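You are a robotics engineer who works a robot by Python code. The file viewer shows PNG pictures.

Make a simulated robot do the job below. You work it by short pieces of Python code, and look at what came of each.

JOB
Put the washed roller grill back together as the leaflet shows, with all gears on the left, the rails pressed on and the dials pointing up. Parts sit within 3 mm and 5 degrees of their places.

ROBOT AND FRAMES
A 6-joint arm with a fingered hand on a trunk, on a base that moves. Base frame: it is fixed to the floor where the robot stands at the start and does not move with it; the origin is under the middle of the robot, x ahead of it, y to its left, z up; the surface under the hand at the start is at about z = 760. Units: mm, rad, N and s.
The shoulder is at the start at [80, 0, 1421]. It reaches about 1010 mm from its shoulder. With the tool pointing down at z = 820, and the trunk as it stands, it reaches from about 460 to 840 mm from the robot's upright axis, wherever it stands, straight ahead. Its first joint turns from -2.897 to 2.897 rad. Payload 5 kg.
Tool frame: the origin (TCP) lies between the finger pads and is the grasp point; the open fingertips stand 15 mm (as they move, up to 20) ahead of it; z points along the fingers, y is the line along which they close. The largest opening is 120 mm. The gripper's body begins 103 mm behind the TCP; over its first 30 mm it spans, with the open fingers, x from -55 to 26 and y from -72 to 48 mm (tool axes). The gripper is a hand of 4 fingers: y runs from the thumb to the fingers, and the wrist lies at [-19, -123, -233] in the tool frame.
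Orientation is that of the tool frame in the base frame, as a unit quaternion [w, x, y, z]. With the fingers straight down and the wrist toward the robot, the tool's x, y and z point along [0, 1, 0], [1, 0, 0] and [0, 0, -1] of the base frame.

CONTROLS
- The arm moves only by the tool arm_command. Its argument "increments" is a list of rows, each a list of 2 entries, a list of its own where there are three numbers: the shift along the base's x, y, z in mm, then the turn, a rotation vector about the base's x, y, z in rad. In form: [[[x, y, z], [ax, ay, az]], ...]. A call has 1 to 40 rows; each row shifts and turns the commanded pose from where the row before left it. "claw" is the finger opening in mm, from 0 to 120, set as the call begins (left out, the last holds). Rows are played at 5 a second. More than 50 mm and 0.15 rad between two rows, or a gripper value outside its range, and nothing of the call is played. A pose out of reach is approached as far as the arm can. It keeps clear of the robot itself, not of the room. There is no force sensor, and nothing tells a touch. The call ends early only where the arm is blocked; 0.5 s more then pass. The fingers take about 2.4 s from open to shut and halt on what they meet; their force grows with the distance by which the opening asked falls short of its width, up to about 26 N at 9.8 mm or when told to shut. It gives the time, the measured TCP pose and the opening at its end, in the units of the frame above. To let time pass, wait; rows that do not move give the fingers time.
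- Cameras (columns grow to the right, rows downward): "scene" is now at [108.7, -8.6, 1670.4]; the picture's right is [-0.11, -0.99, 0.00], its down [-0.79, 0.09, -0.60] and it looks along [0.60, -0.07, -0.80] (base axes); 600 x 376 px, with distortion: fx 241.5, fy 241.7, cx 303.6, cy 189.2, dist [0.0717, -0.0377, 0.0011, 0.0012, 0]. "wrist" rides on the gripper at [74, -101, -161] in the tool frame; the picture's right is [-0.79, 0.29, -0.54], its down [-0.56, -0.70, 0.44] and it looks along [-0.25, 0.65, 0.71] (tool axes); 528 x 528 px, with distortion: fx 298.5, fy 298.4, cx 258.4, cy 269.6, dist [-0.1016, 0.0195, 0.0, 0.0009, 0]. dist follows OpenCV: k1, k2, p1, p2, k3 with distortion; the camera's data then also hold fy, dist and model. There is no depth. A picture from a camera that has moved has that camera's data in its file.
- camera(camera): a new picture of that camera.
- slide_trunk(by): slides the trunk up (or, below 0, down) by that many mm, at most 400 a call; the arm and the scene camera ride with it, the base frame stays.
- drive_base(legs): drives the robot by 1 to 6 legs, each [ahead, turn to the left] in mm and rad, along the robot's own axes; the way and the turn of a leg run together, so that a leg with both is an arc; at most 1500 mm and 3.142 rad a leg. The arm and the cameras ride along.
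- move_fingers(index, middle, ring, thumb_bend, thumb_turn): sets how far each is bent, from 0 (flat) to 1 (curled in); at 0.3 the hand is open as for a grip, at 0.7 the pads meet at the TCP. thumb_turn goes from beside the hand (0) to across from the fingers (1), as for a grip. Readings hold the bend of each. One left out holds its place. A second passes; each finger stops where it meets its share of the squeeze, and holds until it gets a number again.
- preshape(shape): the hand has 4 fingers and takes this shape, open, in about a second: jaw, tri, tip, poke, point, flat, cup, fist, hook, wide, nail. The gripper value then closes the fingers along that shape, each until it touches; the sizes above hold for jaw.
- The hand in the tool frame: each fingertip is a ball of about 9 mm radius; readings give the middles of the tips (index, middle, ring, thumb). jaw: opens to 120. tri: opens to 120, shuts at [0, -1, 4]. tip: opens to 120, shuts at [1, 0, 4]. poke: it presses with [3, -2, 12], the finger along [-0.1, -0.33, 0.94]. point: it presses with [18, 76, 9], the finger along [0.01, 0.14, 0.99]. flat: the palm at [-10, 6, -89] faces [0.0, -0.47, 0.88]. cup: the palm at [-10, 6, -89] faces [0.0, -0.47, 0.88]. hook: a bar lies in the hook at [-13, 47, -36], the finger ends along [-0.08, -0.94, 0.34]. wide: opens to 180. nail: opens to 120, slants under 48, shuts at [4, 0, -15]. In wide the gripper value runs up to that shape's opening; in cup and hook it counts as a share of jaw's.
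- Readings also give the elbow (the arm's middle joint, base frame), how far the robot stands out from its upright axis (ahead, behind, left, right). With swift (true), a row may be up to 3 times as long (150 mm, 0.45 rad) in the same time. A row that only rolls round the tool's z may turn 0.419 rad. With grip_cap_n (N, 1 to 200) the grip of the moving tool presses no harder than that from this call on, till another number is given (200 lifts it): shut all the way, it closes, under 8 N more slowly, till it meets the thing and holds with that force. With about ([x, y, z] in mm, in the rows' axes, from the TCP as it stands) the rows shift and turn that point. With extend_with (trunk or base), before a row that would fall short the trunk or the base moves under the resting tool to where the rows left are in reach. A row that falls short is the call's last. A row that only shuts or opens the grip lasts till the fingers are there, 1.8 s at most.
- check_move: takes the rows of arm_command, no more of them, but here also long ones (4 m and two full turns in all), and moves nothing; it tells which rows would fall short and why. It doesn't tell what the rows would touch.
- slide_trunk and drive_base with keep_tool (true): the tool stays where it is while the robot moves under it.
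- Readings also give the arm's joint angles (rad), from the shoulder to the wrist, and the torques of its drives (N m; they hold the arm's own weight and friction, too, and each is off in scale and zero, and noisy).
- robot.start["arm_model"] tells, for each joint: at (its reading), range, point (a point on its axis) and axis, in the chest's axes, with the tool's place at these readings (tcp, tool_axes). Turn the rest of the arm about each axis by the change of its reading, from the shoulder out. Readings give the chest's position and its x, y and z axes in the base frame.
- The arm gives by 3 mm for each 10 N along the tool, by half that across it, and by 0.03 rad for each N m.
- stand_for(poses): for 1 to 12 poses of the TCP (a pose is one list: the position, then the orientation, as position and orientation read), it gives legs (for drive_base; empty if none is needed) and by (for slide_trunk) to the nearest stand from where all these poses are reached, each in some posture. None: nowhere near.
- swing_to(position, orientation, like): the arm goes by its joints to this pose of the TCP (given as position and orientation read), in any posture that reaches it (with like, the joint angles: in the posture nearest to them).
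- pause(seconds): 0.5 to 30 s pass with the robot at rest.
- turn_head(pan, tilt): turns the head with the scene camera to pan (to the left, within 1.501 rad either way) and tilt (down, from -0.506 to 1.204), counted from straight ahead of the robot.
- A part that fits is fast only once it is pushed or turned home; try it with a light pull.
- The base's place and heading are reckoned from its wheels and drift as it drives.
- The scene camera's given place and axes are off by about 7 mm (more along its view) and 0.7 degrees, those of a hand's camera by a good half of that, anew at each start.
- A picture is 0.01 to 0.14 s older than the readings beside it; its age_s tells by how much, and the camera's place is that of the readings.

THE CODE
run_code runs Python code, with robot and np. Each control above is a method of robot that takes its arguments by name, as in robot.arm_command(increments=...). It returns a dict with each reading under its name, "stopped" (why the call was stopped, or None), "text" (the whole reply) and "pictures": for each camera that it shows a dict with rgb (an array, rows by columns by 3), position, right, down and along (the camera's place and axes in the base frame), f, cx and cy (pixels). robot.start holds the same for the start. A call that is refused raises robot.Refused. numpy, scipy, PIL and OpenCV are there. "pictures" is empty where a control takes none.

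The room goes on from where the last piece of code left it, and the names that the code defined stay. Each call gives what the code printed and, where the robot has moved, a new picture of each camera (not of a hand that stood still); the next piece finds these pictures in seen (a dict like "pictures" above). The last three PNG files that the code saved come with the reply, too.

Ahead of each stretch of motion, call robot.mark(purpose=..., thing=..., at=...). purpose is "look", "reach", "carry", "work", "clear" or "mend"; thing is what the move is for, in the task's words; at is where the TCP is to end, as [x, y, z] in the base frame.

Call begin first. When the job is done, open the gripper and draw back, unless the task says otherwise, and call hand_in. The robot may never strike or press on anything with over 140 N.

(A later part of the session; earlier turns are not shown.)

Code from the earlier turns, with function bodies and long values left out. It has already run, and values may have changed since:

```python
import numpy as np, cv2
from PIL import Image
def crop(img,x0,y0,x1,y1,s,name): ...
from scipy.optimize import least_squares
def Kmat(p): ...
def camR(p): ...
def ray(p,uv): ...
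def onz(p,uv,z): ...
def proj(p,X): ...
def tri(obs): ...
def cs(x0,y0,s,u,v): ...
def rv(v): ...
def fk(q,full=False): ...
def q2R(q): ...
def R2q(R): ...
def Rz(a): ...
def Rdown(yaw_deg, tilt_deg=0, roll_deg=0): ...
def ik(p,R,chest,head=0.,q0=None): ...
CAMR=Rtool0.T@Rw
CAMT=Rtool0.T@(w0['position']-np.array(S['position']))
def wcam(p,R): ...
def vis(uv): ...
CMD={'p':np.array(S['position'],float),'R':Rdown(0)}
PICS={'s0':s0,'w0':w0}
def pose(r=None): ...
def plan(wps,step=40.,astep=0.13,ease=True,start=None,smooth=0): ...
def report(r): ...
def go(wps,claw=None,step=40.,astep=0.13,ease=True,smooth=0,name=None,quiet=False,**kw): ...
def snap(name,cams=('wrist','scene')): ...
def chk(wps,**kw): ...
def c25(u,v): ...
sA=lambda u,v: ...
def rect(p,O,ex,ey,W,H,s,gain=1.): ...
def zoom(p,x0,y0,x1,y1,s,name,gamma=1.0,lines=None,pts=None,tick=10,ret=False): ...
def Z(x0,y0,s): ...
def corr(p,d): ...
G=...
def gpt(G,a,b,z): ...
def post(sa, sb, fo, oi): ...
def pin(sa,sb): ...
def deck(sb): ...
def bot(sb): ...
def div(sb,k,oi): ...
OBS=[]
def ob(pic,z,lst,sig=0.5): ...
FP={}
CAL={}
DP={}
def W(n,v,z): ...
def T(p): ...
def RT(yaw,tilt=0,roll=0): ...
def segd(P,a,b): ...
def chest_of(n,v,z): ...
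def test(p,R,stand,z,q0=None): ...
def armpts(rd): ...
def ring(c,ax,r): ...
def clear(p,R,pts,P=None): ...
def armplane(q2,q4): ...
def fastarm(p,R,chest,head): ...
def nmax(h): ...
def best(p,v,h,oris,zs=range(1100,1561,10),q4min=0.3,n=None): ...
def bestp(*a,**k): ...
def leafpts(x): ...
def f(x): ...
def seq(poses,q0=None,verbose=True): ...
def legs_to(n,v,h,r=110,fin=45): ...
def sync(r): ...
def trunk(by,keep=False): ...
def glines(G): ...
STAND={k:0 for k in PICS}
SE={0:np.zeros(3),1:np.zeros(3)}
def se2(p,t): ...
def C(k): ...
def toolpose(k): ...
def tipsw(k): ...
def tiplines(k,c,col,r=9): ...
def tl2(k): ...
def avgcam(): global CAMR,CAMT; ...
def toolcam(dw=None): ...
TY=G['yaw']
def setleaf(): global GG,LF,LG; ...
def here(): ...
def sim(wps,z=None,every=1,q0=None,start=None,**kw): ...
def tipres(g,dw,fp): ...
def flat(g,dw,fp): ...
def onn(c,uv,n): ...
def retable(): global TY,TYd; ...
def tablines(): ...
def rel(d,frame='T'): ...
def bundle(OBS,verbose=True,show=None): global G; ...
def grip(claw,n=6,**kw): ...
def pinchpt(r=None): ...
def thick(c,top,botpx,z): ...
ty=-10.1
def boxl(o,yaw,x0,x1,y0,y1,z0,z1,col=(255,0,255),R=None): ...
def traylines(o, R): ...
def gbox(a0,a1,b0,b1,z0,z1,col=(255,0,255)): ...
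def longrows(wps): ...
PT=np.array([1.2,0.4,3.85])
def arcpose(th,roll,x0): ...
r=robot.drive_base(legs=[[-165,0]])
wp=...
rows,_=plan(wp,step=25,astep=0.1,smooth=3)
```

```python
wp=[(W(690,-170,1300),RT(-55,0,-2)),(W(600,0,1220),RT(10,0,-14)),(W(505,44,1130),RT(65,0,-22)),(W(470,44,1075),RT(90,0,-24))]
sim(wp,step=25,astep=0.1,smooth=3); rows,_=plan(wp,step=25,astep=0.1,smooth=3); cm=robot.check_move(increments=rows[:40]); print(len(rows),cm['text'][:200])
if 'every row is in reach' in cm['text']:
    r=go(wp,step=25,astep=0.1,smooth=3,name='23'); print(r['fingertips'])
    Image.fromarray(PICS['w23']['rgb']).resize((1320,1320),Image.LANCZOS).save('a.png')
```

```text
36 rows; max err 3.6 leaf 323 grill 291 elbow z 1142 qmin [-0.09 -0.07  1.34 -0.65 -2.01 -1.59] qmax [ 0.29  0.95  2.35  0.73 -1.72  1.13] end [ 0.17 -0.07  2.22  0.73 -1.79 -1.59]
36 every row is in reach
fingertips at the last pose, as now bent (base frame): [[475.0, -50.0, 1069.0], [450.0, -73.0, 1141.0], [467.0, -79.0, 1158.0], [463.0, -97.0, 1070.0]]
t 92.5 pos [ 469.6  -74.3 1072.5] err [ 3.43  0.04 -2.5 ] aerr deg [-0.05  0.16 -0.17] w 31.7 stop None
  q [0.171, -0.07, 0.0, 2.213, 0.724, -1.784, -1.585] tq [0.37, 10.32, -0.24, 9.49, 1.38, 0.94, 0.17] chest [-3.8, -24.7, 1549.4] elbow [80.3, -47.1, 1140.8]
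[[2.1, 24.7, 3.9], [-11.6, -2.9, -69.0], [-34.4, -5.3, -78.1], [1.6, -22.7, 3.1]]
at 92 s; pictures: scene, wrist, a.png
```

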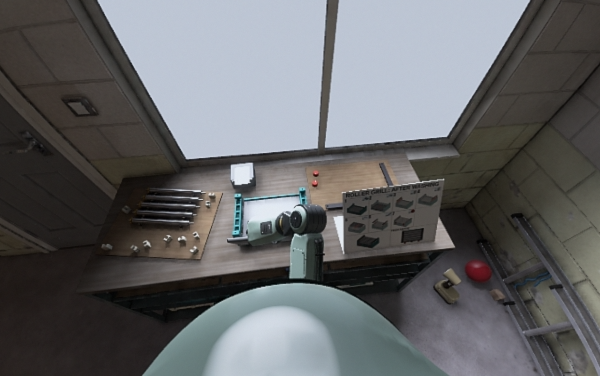

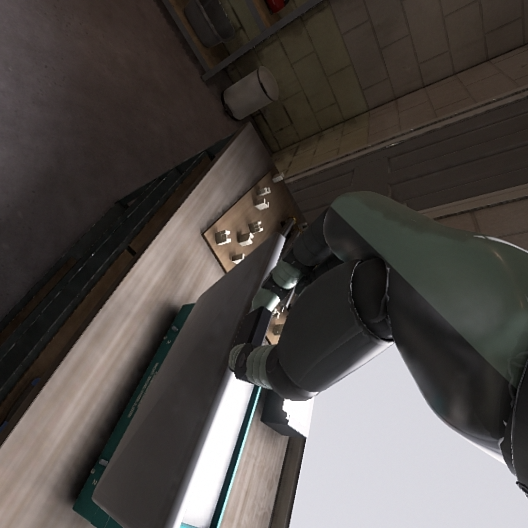

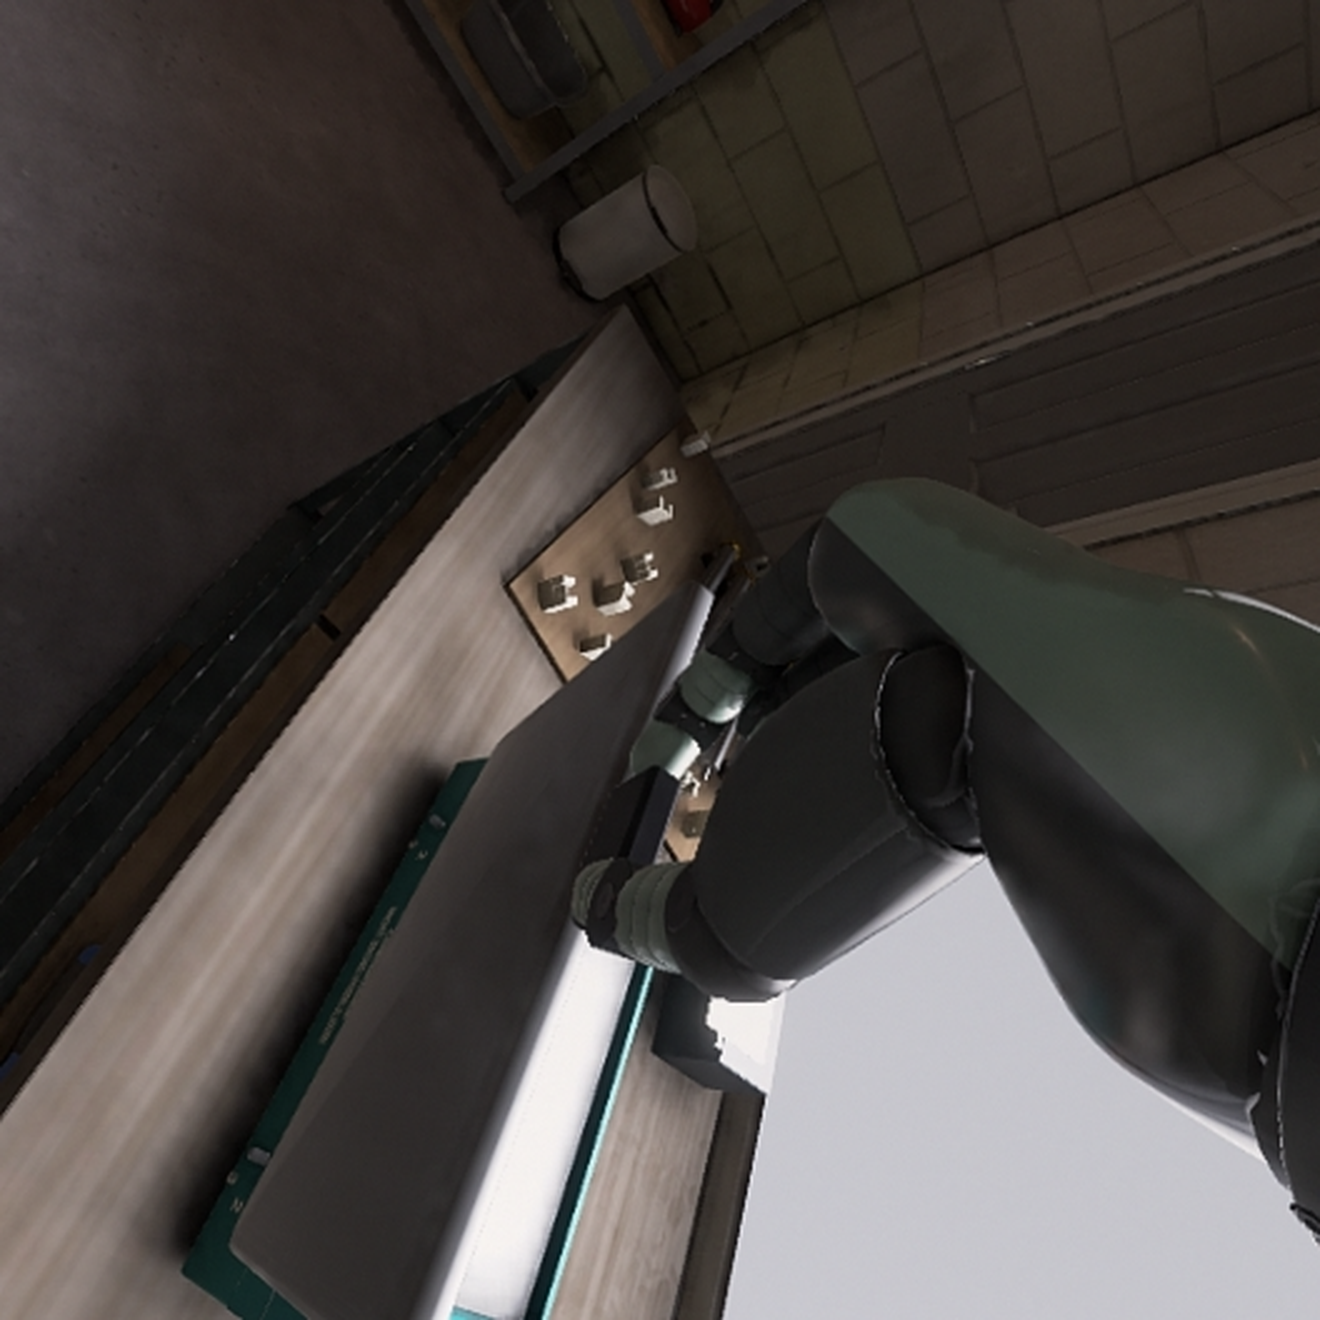

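```python
STAND['w22']=STAND['s22']=STAND['w23']=STAND['s23']=3; SE[3]=np.zeros(3)
for k in PICS: STAND.setdefault(k,2)
c=C('w23')
zoom(c,150,210,310,370,8,'a.png',0.45,lines=glines(G),pts=[FP['matL_FR']])
zoom(c,60,400,230,528,8,'b.png',0.45,lines=glines(G))
zoom(C('w22'),0,270,220,528,5,'c.png',0.8,pts=[FP[k] for k in FP if k[:3] in('mat','rai','dia')])
```

```text
at 92 s; pictures: a.png, b.png, c.png
```

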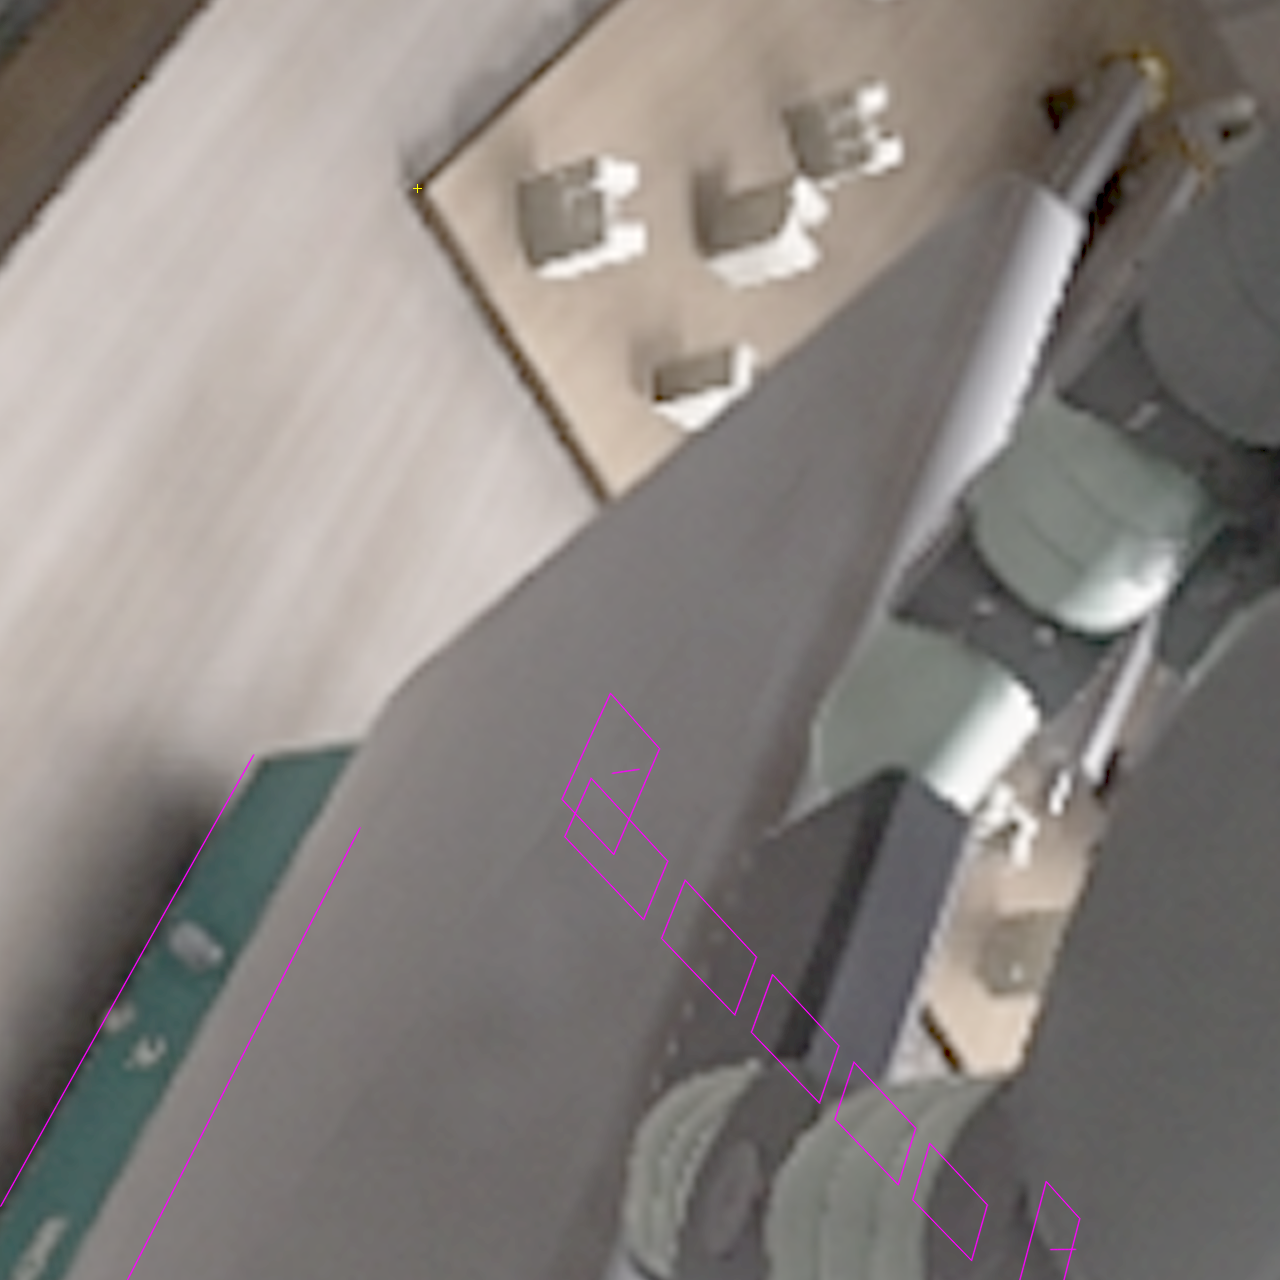

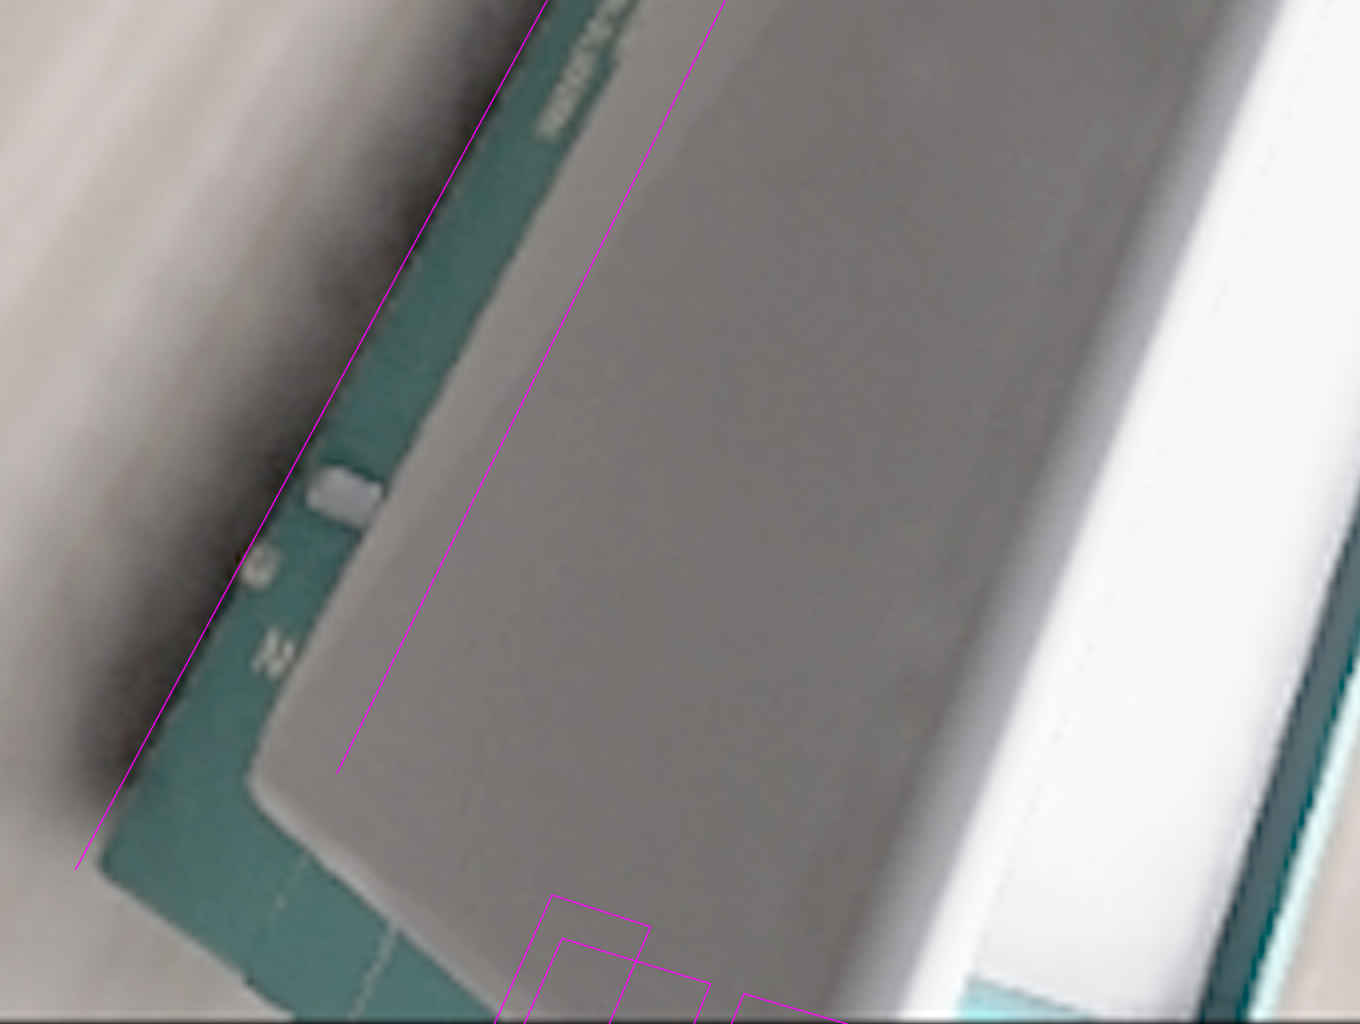

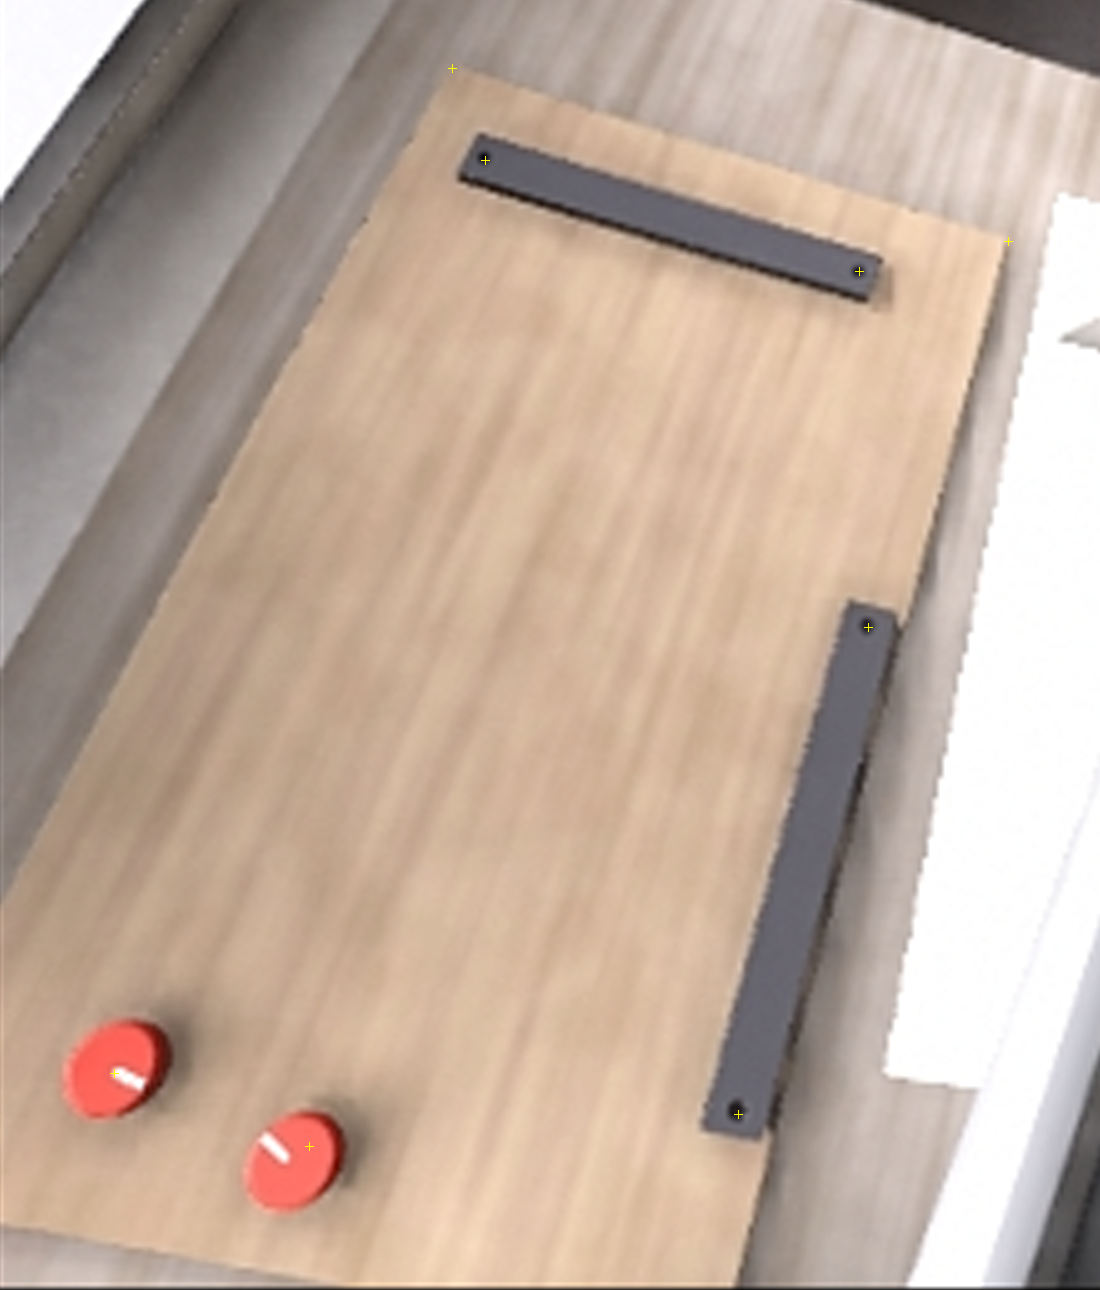

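```python
ob('w22',Z(0,270,5),[('matR_BR',(452,67)),('matR_FR',(1006,240)),('rail2_holeB',(484,158)),('rail2_holeF',(859,270)),('rail1_holeR',(867,625)),('rail1_holeL',(736,1111)),('dialA',(114,1068)),('dialB2',(293,1162))])
ob('w23',Z(150,210,8),[(bot(1),(259,759)),('matL_FR',(424,188))]); ob('w23',Z(60,400,8),[(bot(-1),(96,867))])
EXTRA=[flat,tipres,lambda g,dw,fp:(fp['dialB2'][2]-fp['dialA'][2])/0.3]
CUR=3; avgcam(); bundle(OBS,show=['dial','matL']); retable()
def edgefit(cams,obs,o0,R0,prior=None,verbose=True):
    # obs: (camkey,(A,B) model segment or point,uv)
    def f(x):
        R=rv(x[3:])@R0; o=o0+x[:3]; r=[]
        for k,E,uv in obs:
            c=cams[k]; E=np.array(E,float)
            if E.ndim==1: r+=list(proj(c,o+R@E)[0]-uv); continue
            A,B=o+R@E[0],o+R@E[1]; nn=np.cross(A-c['position'],B-c['position']); nn/=np.linalg.norm(nn); r.append(ray(c,uv)[0]@nn*c['f'])
        if prior is not None: r+=list(prior(o,R))
        return np.array(r)
    s=least_squares(f,np.zeros(6),x_scale=[1,1,1,.01,.01,.01])
    if verbose: print('res',s.fun.round(1),'sd',0.5*np.sqrt(np.diag(np.linalg.pinv(s.jac.T@s.jac)))*[1,1,1,57.3,57.3,57.3])
    return o0+s.x[:3],rv(s.x[3:])@R0
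za,zb=Z(150,210,8),Z(60,400,8); HW=134.
EL=[[-213,-HW,0],[-24,-HW,0]];ER=[[-213,HW,0],[-24,HW,0]];EB=[[-213,-HW,0],[-213,HW,0]];EF=[[-24,-HW,13],[-24,HW,13]];ET=[[0,-17,12.6],[0,17,12.6]]
tobs=[('w',EL,za(*q)) for q in((620,497),(800,345),(960,210),(430,655))]+[('w',EB,za(*q)) for q in((360,745),(222,970),(80,1270))]+[('w',EB,zb(*q)) for q in((640,0),(385,500),(295,665))]+[('w',ER,zb(*q)) for q in((300,850),(400,930),(500,1015))]+[('w',EF,zb(*q)) for q in((1285,0),(1100,470),(900,1015))]+[('w',EF,za(*q)) for q in((1085,225),(1030,370))]+[('w',ET,za(890,1075)),('w',[0,-17.3,12.6],za(973,820))]
c=C('w23'); pp=pinchpt()
def trayR(th,yaw=0): return Rz(TY+np.pi+yaw)@rv([0,-th,0])
to,tR=edgefit({'w':c},tobs,pp+[0,0,7],trayR(np.radians(70)))
def trayinfo(o,R):
    P=lambda x,y,z:T(o+R@[x,y,z]); print('incl',np.degrees(np.arcsin(R[2,0])),'y axis in T',T(-R[:,1]),'\n back bottom L',P(-213,-HW,0),'R',P(-213,HW,0),'\n pinch in tray',R.T@(pinchpt()-o))
trayinfo(to,tR)
zoom(c,50,200,330,528,4,'a.png',0.45,lines=traylines(to,tR)+glines(G))
```

```text
cost 77.9 {'gx': 688.8, 'gy': -132.0, 'yaw': -0.2514, 'z0': 767.2, 'A': 104.2, 'Bo': 164.5, 'Bi': 137.1, 'PL': 18.1, 'zp': 877.1, 'zpin': 884.4, 'zd': 819.5, 'zw': 861.3, 'pitch': 36.0, 'pa': 29.1, 'pb': 15.4}
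sd [1.51 1.19 0.   1.66 0.31 0.4  0.36 0.28 1.39 1.41 1.66 1.43 0.2  0.56 0.35]
dw [ 0.28 -1.25 -8.45] [-0.29 -0.19  0.44] sd [0.49 0.5  1.29] [0.09 0.1  0.12]
ds [3.97 0.17 0.48] [-0.34  0.27  0.61]
SE {0: (array([ 4.8 , -1.84]), np.float64(-0.69)), 1: (array([ 1.47, -4.62]), np.float64(0.47)), 2: (array([ 1.57, -1.04]), np.float64(0.0)), 3: (array([0., 0.]), np.float64(0.0))}
s0 0.27 1.1@25 | s3 0.36 1.0@3 | s8 0.31 0.8@4 | w0 0.54 1.8@25 | w1 0.38 1.0@36 | w2 0.34 0.5@2 | w22 0.08 0.1@2 | w23 0.21 0.3@0 | w3 0.27 0.7@12 | w4 0.22 0.5@5 | w5 0.15 0.3@0 | w8 0.20 0.5@2
dialA [ 886.63 -435.54  784.69] T [ 967.12 -201.21  784.69] sd [1.53 1.46 1.68]
dialB [ 819.24 -408.9   784.92] T [ 895.22 -192.18  784.92] sd [1.53 1.44 1.71]
dialB2 [ 823.23 -403.07  784.69] T [ 897.63 -185.54  784.69] sd [1.65 1.52 1.71]
matL_BR [955.5   67.94 765.16] T [908.54 303.56 765.16] sd [2.78 1.91 1.69]
matL_FR [628.29 218.53 765.3 ] T [554.14 368.   765.3 ] sd [2.28 1.75 1.68]
TY -14.401382496318275 grill [699.96  43.44   0.  ] chest [   2.46  -24.87 1549.4 ]
res [ 0.   0.5  0.9 -0.7  0.9  1.8 -1.1  0.7 -1.5 -1.6  0.8 -0.  -0.4  1.8  1.7  0.2  0.3  0.1 -1.9 -1.2 -0.1] sd [0.55 0.42 0.49 0.2  0.13 0.16]
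incl 68.01645166767456 y axis in T [ 0.04  1.   -0.01] 
 back bottom L [551.98 174.88 870.99] R [540.58 -92.87 872.85] 
 pinch in tray [-3.2  -0.34  5.56]
at 92 s; pictures: a.png
```

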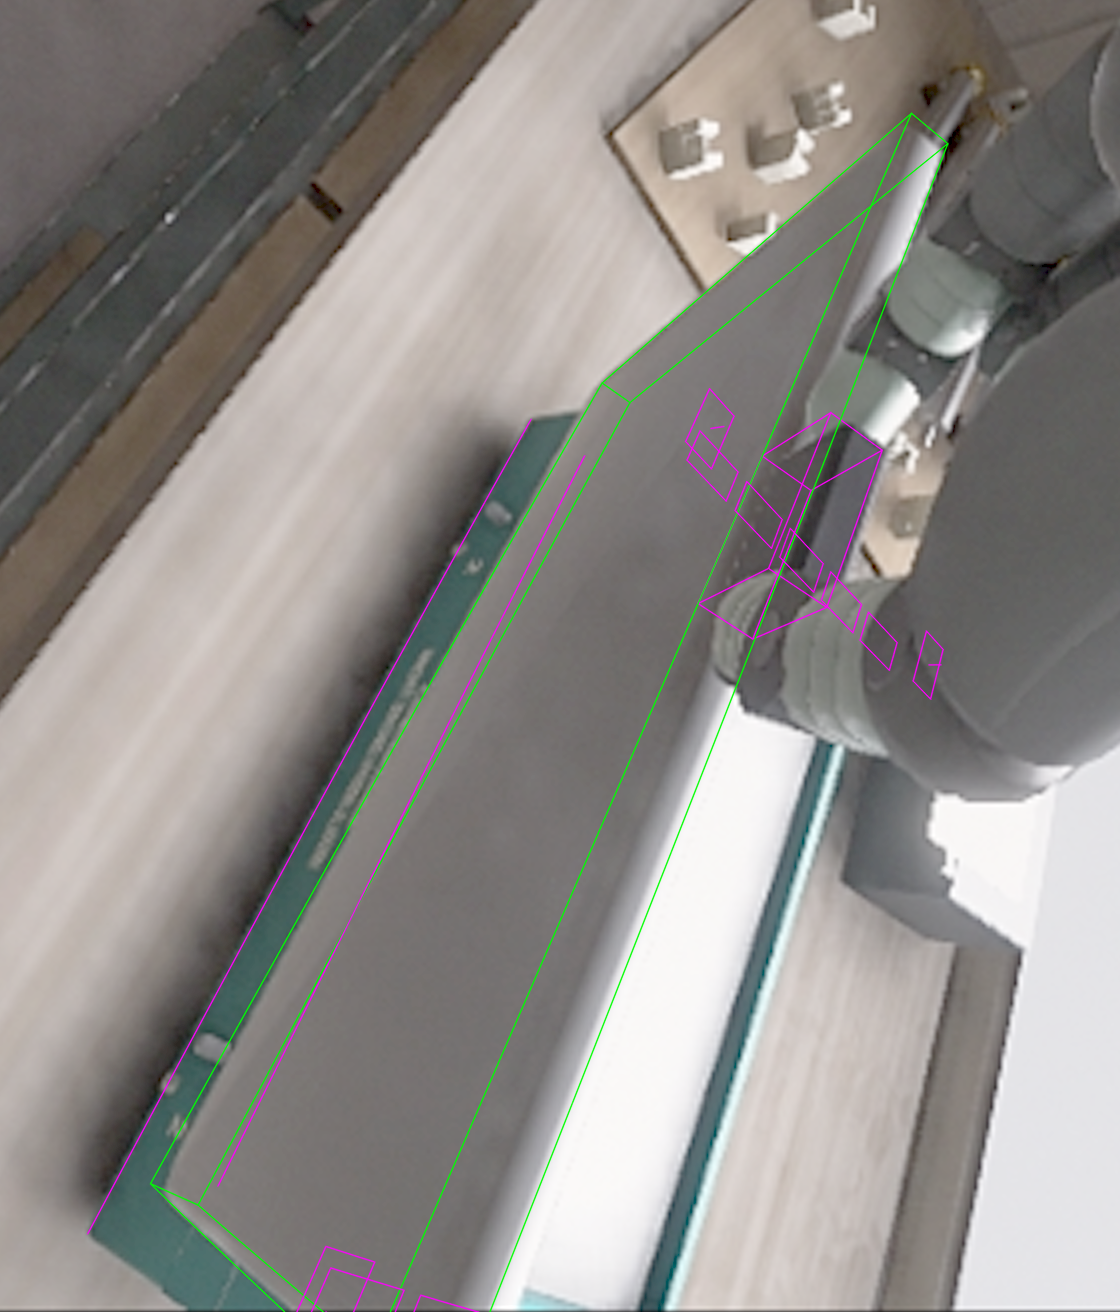

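```python
def toolnow(k):
    # tool pose that agrees with the camera data of picture k
    p=PICS[k]; R=camR(p)@CAMR.T; return np.array(p['position'])-R@CAMT,R
def move_obj(pt,dpos,drot):
    # new commanded pose that turns about pt by drot (table axes) and shifts by dpos (table axes)
    D=rv(Rz(TY)@np.array(drot,float)); return (pt+D@(CMD['p']-pt)+Rz(TY)@np.array(dpos,float),D@CMD['R'])
Ec=to+tR@[-211,0,0]; print(T(Ec))
tgt=np.array([580,43.4,G['zd']+7]); wp=[move_obj(Ec,tgt-T(Ec),[np.radians(0.4),0,np.radians(3.6)])]
print(T(wp[0][0])); sim(wp,step=14)
r=go(wp,step=14,name='24')
Dr=CMD['R']@RT(90,0,-24).T; to2=W(*tgt)+Dr@(to-Ec); tR2=Dr@tR
c=C('w24'); zoom(c,50,200,330,528,4.2,'a.png',0.45,lines=traylines(to2,tR2)+glines(G))
```

```text
[545.53  41.05 873.78]
[ 504.48   40.14 1027.68]
6 rows; max err 0.0 leaf 278 grill 235 elbow z 1141 qmin [ 0.18 -0.06  2.01  0.73 -1.78 -1.73] qmax [ 0.18 -0.01  2.2   0.74 -1.72 -1.6 ] end [ 0.18 -0.01  2.01  0.74 -1.72 -1.73]
t 93.9 pos [ 502.2  -86.1 1024.1] err [ 3.59  0.49 -3.58] aerr deg [0.15 0.15 0.01] w 31.7 stop None
  q [0.18, -0.01, 0.0, 1.997, 0.74, -1.707, -1.737] tq [0.35, 11.48, 0.01, 9.73, 1.63, 0.65, 0.18] chest [-3.5, -24.8, 1549.4] elbow [103.6, -59.2, 1144.5]
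at 94 s; pictures: scene, wrist, a.png
```

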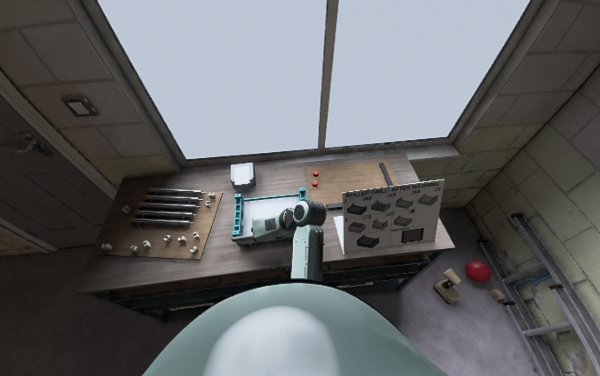

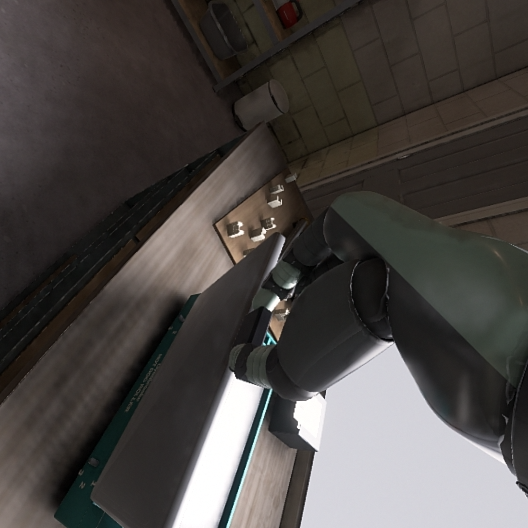

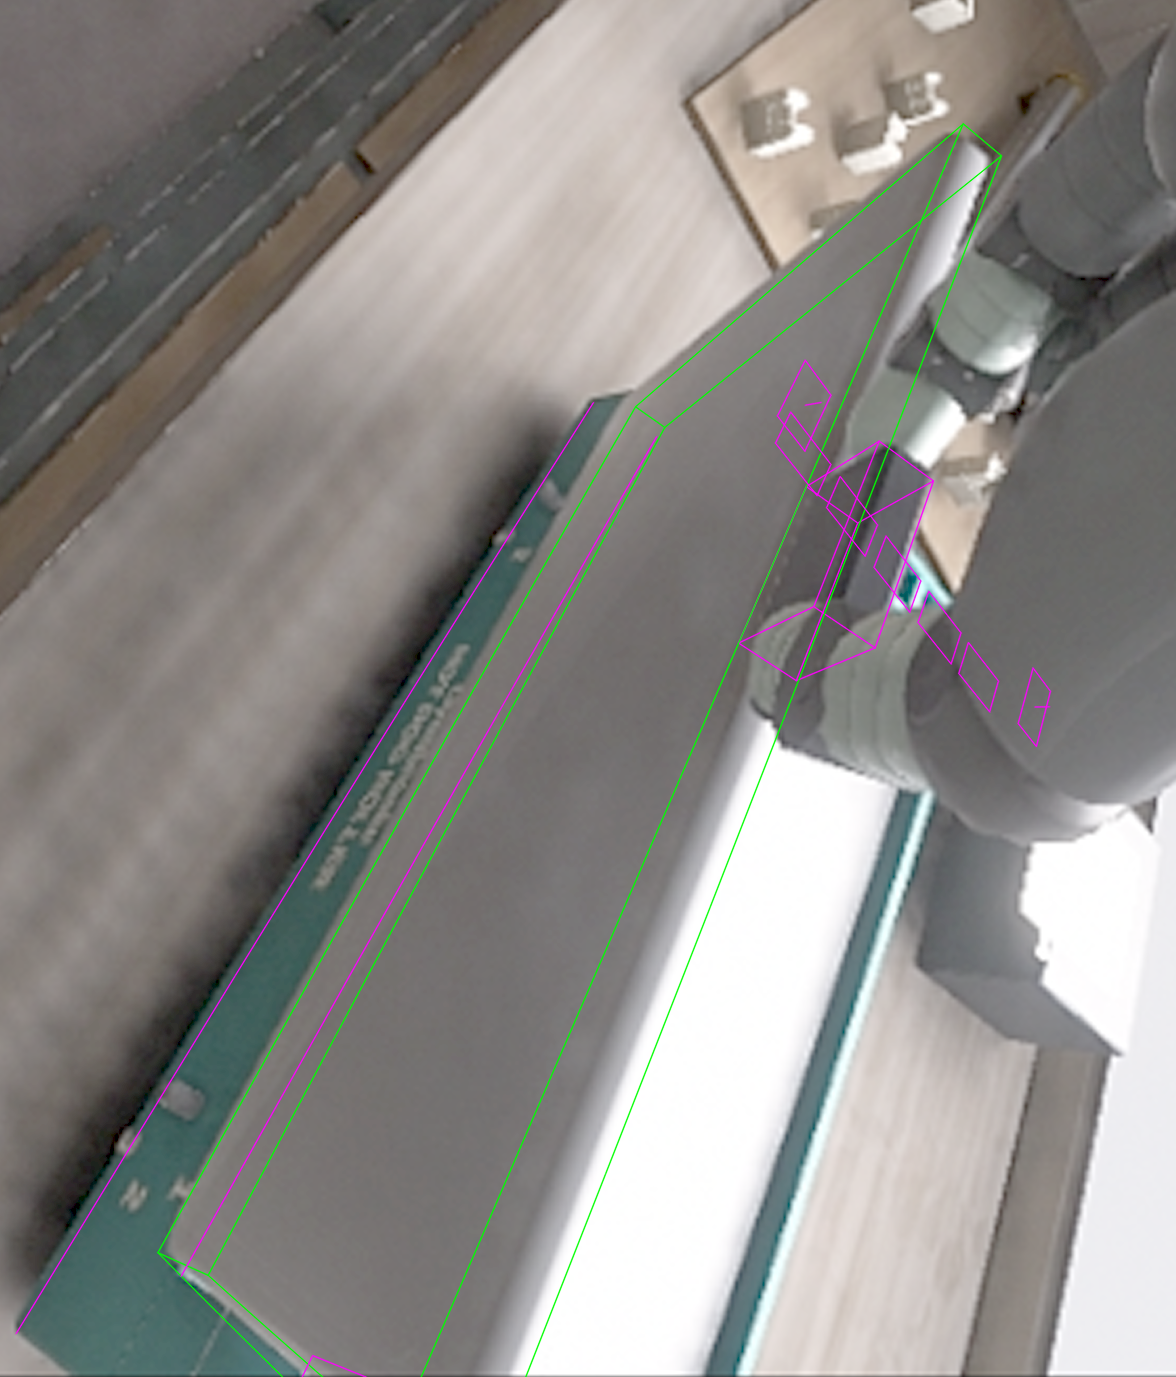

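```python
STAND['w24']=3
zoom(c,45,470,145,528,14,'a.png',0.45)
zoom(c,170,275,220,330,16,'b.png',0.45)
```

```text
at 94 s; pictures: a.png, b.png
```

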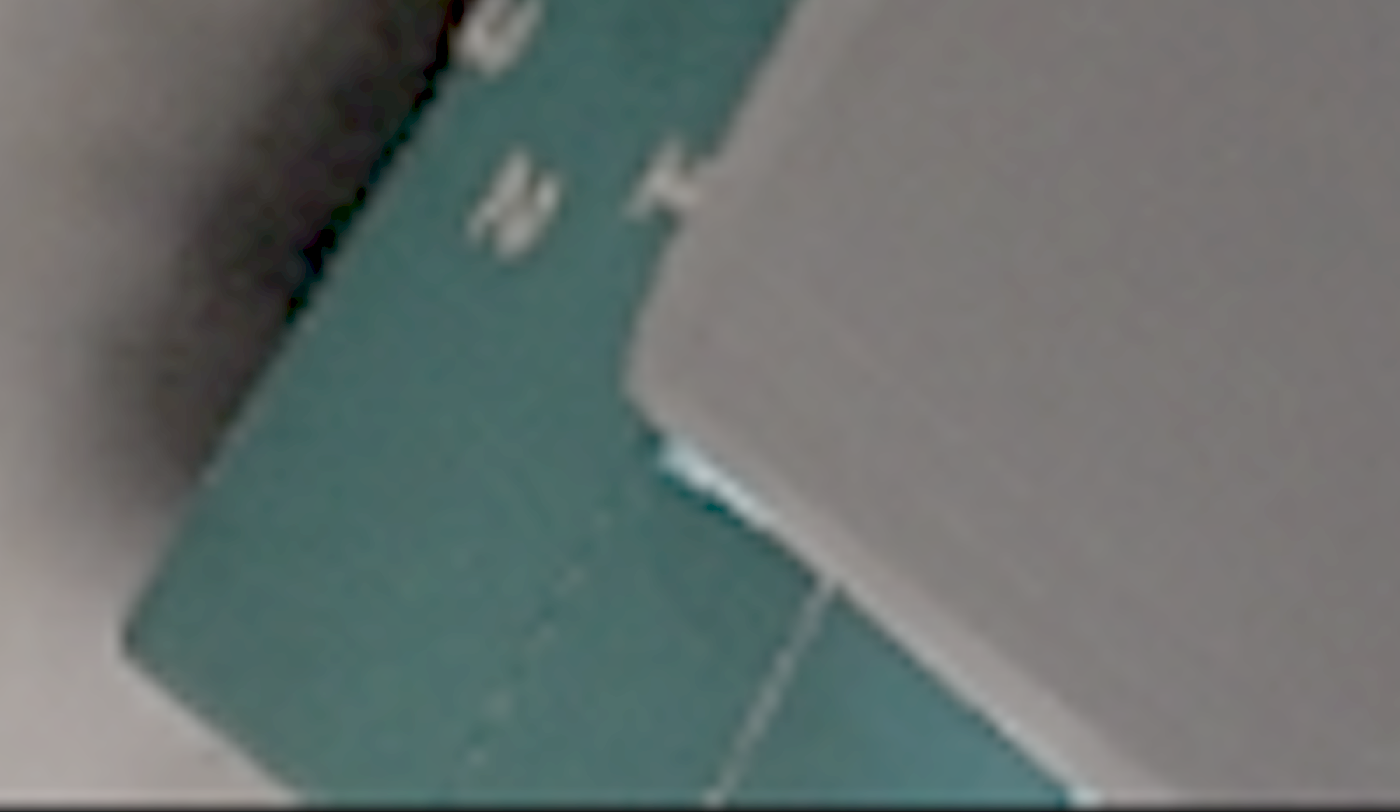

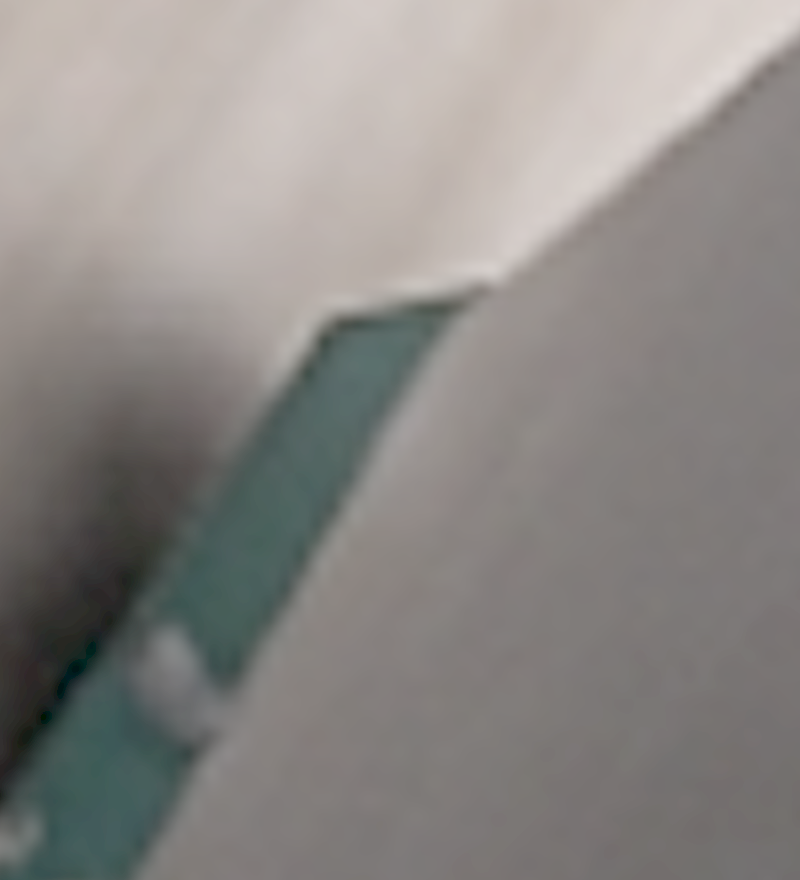

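```python
ob('w24',Z(45,470,14),[(bot(-1),(117,648)),(deck(-1),(652,468))]); ob('w24',Z(170,275,16),[(bot(1),(325,320))]); ob('w24',Z(50,200,4.2),[('matL_FR',(690,102))])
avgcam(); bundle(OBS,verbose=False); retable(); print(DP['w24'],G['zd'],CAL['w'])
c=C('w24')
for tp in (2,3.5):
    EL=[[-213,-HW+tp,0],[-24,-HW+tp,0]];ER=[[-213,HW,12],[-24,HW,12]];EB=[[-213+tp,-HW,0],[-213+tp,HW,0]]
    tobs=[('w',EL,za(*q)) for q in((620,497),(800,345),(960,210),(430,655))]+[('w',EB,za(*q)) for q in((360,745),(222,970),(80,1270))]+[('w',EB,zb(*q)) for q in((640,0),(385,500),(295,665))]+[('w',ER,Z(45,470,14)(*q)) for q in((835,580),(1075,785))]+[('w',EF,zb(*q)) for q in((1285,0),(1100,470),(900,1015))]+[('w',EF,za(*q)) for q in((1085,225),(1030,370))]+[('w',ET,za(890,1075)),('w',[0,-17.3,12.6],za(973,820))]
    to2,tR2=edgefit({'w':c},tobs,to2,tR2); trayinfo(to2,tR2)
print('walls',43.4+G['Bi'],43.4-G['Bi'],'front',T([G['gx'],G['gy'],0])[0]-G['A'])
```

```text
TY -14.358234028530815 grill [699.62  43.05   0.  ] chest [   2.76  -24.89 1549.4 ]
[ 0.49  0.08 -0.29 -0.    0.   -0.  ] 819.0105296379326 [ 0.32 -1.24 -8.35 -0.01 -0.    0.01]
res [ 0.1  0.6  1.1 -0.8  0.9  1.8 -1.1  0.7 -1.5 -1.6  0.5 -0.2  1.8  1.6  0.1  0.3  0.2 -1.8 -1.1  0.1] sd [0.7  0.57 0.59 0.21 0.14 0.16]
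incl 67.81895823228044 y axis in T [-0.02  1.    0.  ] 
 back bottom L [575.26 175.95 826.67] R [581.52 -91.98 826.32] 
 pinch in tray [-6.92 -2.06  7.51]
res [ 0.1  0.6  1.  -0.7  0.9  1.8 -1.1  0.7 -1.4 -1.5  0.6 -0.3  1.8  1.6  0.   0.3  0.1 -1.7 -1.   0.1] sd [0.7  0.57 0.59 0.21 0.14 0.16]
incl 67.86765675960491 y axis in T [-0.03  1.    0.  ] 
 back bottom L [574.51 176.14 827.15] R [581.3  -91.77 826.31] 
 pinch in tray [-7.32 -2.35  7.7 ]
walls 180.62706557313695 -93.82706557313693 front 595.3931817495
at 94 s; pictures: none, as the robot has not moved
```

```python
def incam(c,o,R): M=camR(c); return M.T@(o-c['position']),M.T@R
def fromcam(c,oc,Rc): M=camR(c); return c['position']+M@oc,M@Rc
trc=incam(c,to2,tR2)
r=go([(rel([26,0.3,-1.5]),None)],step=7,name='25')
c=C('w25'); o,R=fromcam(c,*trc); trayinfo(o,R)
zoom(c,30,200,330,528,4.2,'a.png',0.45,lines=traylines(o,R)[6:]+glines(G))
```

```text
t 95.4 pos [ 526.8  -93.4 1024.3] err [ 2.92 -0.65 -1.88] aerr deg [-0.01 -0.17  0.11] w 31.7 stop None
  q [0.168, 0.047, 0.0, 1.93, 0.735, -1.691, -1.738] tq [0.76, 13.66, 0.18, 9.39, 1.57, 0.66, 0.17] chest [-3.7, -24.7, 1549.4] elbow [128.6, -68.0, 1144.8]
incl 67.646247157092 y axis in T [-0.03  1.    0.  ] 
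 back bottom L [601.79 175.19 826.84] R [608.55 -92.73 826.71] 
 pinch in tray [-6.6  -1.84  7.07]
at 95 s; pictures: scene, wrist, a.png
```

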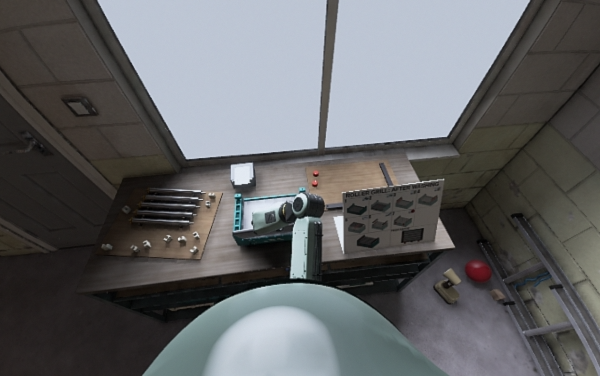

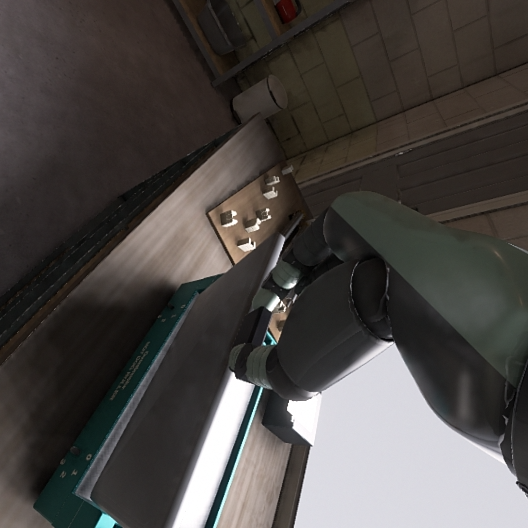

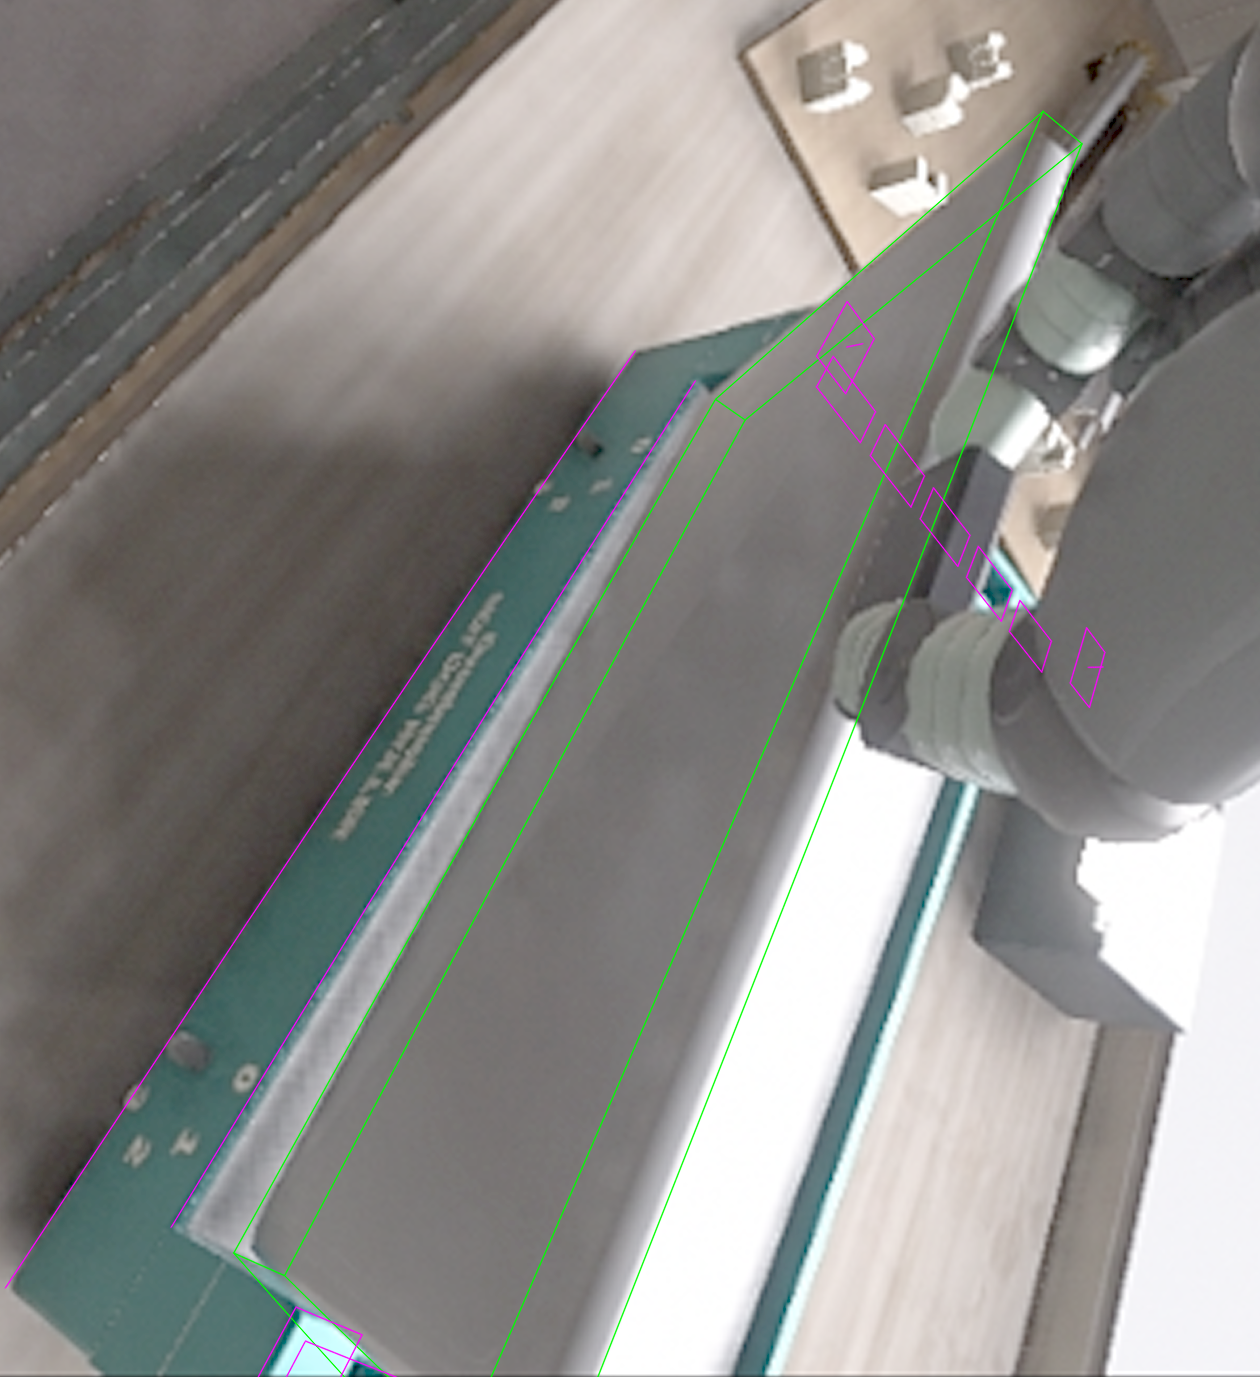

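```python
def pin_from(th,ne,ze):
    t=np.radians(th); return np.array([ne-204*np.cos(t)+7*np.sin(t),0,ze+204*np.sin(t)+7*np.cos(t)])
Pc0=CMD['p']+CMD['R']@PT; ref=pin_from(67.65,605.2,826.8); R00=CMD['R'].copy(); ZD=G['zd']
def laypose(th,ne,ze,dyaw=0,dv=0,droll=0):
    R=Rz(np.radians(dyaw))@rv(R00[:,1]*np.radians(droll))@R00; d=pin_from(th,ne,ze)-ref; d[1]=dv
    return (Pc0+Rz(TY)@d-R@PT,R)
wp=[laypose(67.5,604.5,ZD-0.5),laypose(62,605.5,ZD-1,0,0.5),laypose(55,607,ZD-1,-0.3,1),laypose(47,610,ZD-1,-0.6,1.5),laypose(40,613,ZD-1,-0.9,2)]
full=wp+[laypose(25,620,ZD-1,-1.4,3),laypose(10,635,ZD-1,-1.4,3),laypose(1,660,ZD,-1.4,3),laypose(0.5,798,ZD,-1.4,3)]
sim(full,step=25); print(robot.check_move(increments=longrows(full))['text'][:300]); print([T(p).round() for p,_ in full])
r=go(wp,step=8,name='26')
def trayat(k,th):
    p,R=toolnow(k); y=R@PICS['w25_y']; x=np.cross(y,[0,0,1.]); x/=np.linalg.norm(x); x=x*np.sign(-x@Rz(TY)[:,0]); up=np.cross(x,y); t=np.radians(th)
    X=x*np.cos(t)+up*np.sin(t); Rt=np.c_[X,y,np.cross(X,y)]; return p+R@PT-Rt@[-7,-1,7],Rt
TRY=toolnow('w25')[1].T@R[:,1]
def trayat(k,th):
    p,R=toolnow(k); y=R@TRY; x=np.cross(y,[0,0,1.]); x/=np.linalg.norm(x); x=x*np.sign(-x@Rz(TY)[:,0]); up=np.cross(x,y); t=np.radians(th)
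    X=x*np.cos(t)+up*np.sin(t); Rt=np.c_[X,y,np.cross(X,y)]; return p+R@PT-Rt@[-7,-1,7],Rt
c=C('w26'); o,R=trayat('w26',40); trayinfo(o,R)
zoom(c,30,200,330,528,4.2,'a.png',0.45,lines=traylines(o,R)[6:]+glines(G))
```

```text
17 rows; max err 0.0 leaf 161 grill 74 elbow z 1141 qmin [ 0.14 -0.23  1.2   0.73 -1.68 -2.1 ] qmax [ 0.21  0.18  1.98  0.77 -1.22 -1.75] end [ 0.14  0.18  1.2   0.77 -1.22 -2.1 ]
every row is in reach
fingertips at the last pose, as now bent (base frame): [[590.0, -80.0, 830.0], [567.0, -104.0, 901.0], [583.0, -110.0, 919.0], [580.0, -127.0, 830.0]]
[array([ 529.,   40., 1018.]), array([ 512.,   41., 1009.]), array([492.,  41., 997.]), array([472.,  42., 980.]), array([458.,  42., 963.]), array([434.,  43., 919.]), array([432.,  43., 868.]), array([453.,  43., 838.]), array([590.,  43., 836.])]
t 98.5 pos [455.9 -72.2 962.9] err [2.13 0.53 0.36] aerr deg [ 0.   -0.56  0.18] w 31.6 stop None
  q [0.201, -0.168, 0.0, 1.967, 0.735, -1.566, -1.874] tq [-0.09, 7.23, 0.0, 8.8, 1.69, 0.49, 0.17] chest [-3.5, -25.0, 1549.7] elbow [46.8, -32.6, 1139.7]
incl 39.99972451759356 y axis in T [-0.01  1.    0.  ] 
 back bottom L [610.26 176.51 821.65] R [613.25 -91.47 820.74] 
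 pinch in tray [-8.08 -3.6   8.01]
at 99 s; pictures: scene, wrist, a.png
```

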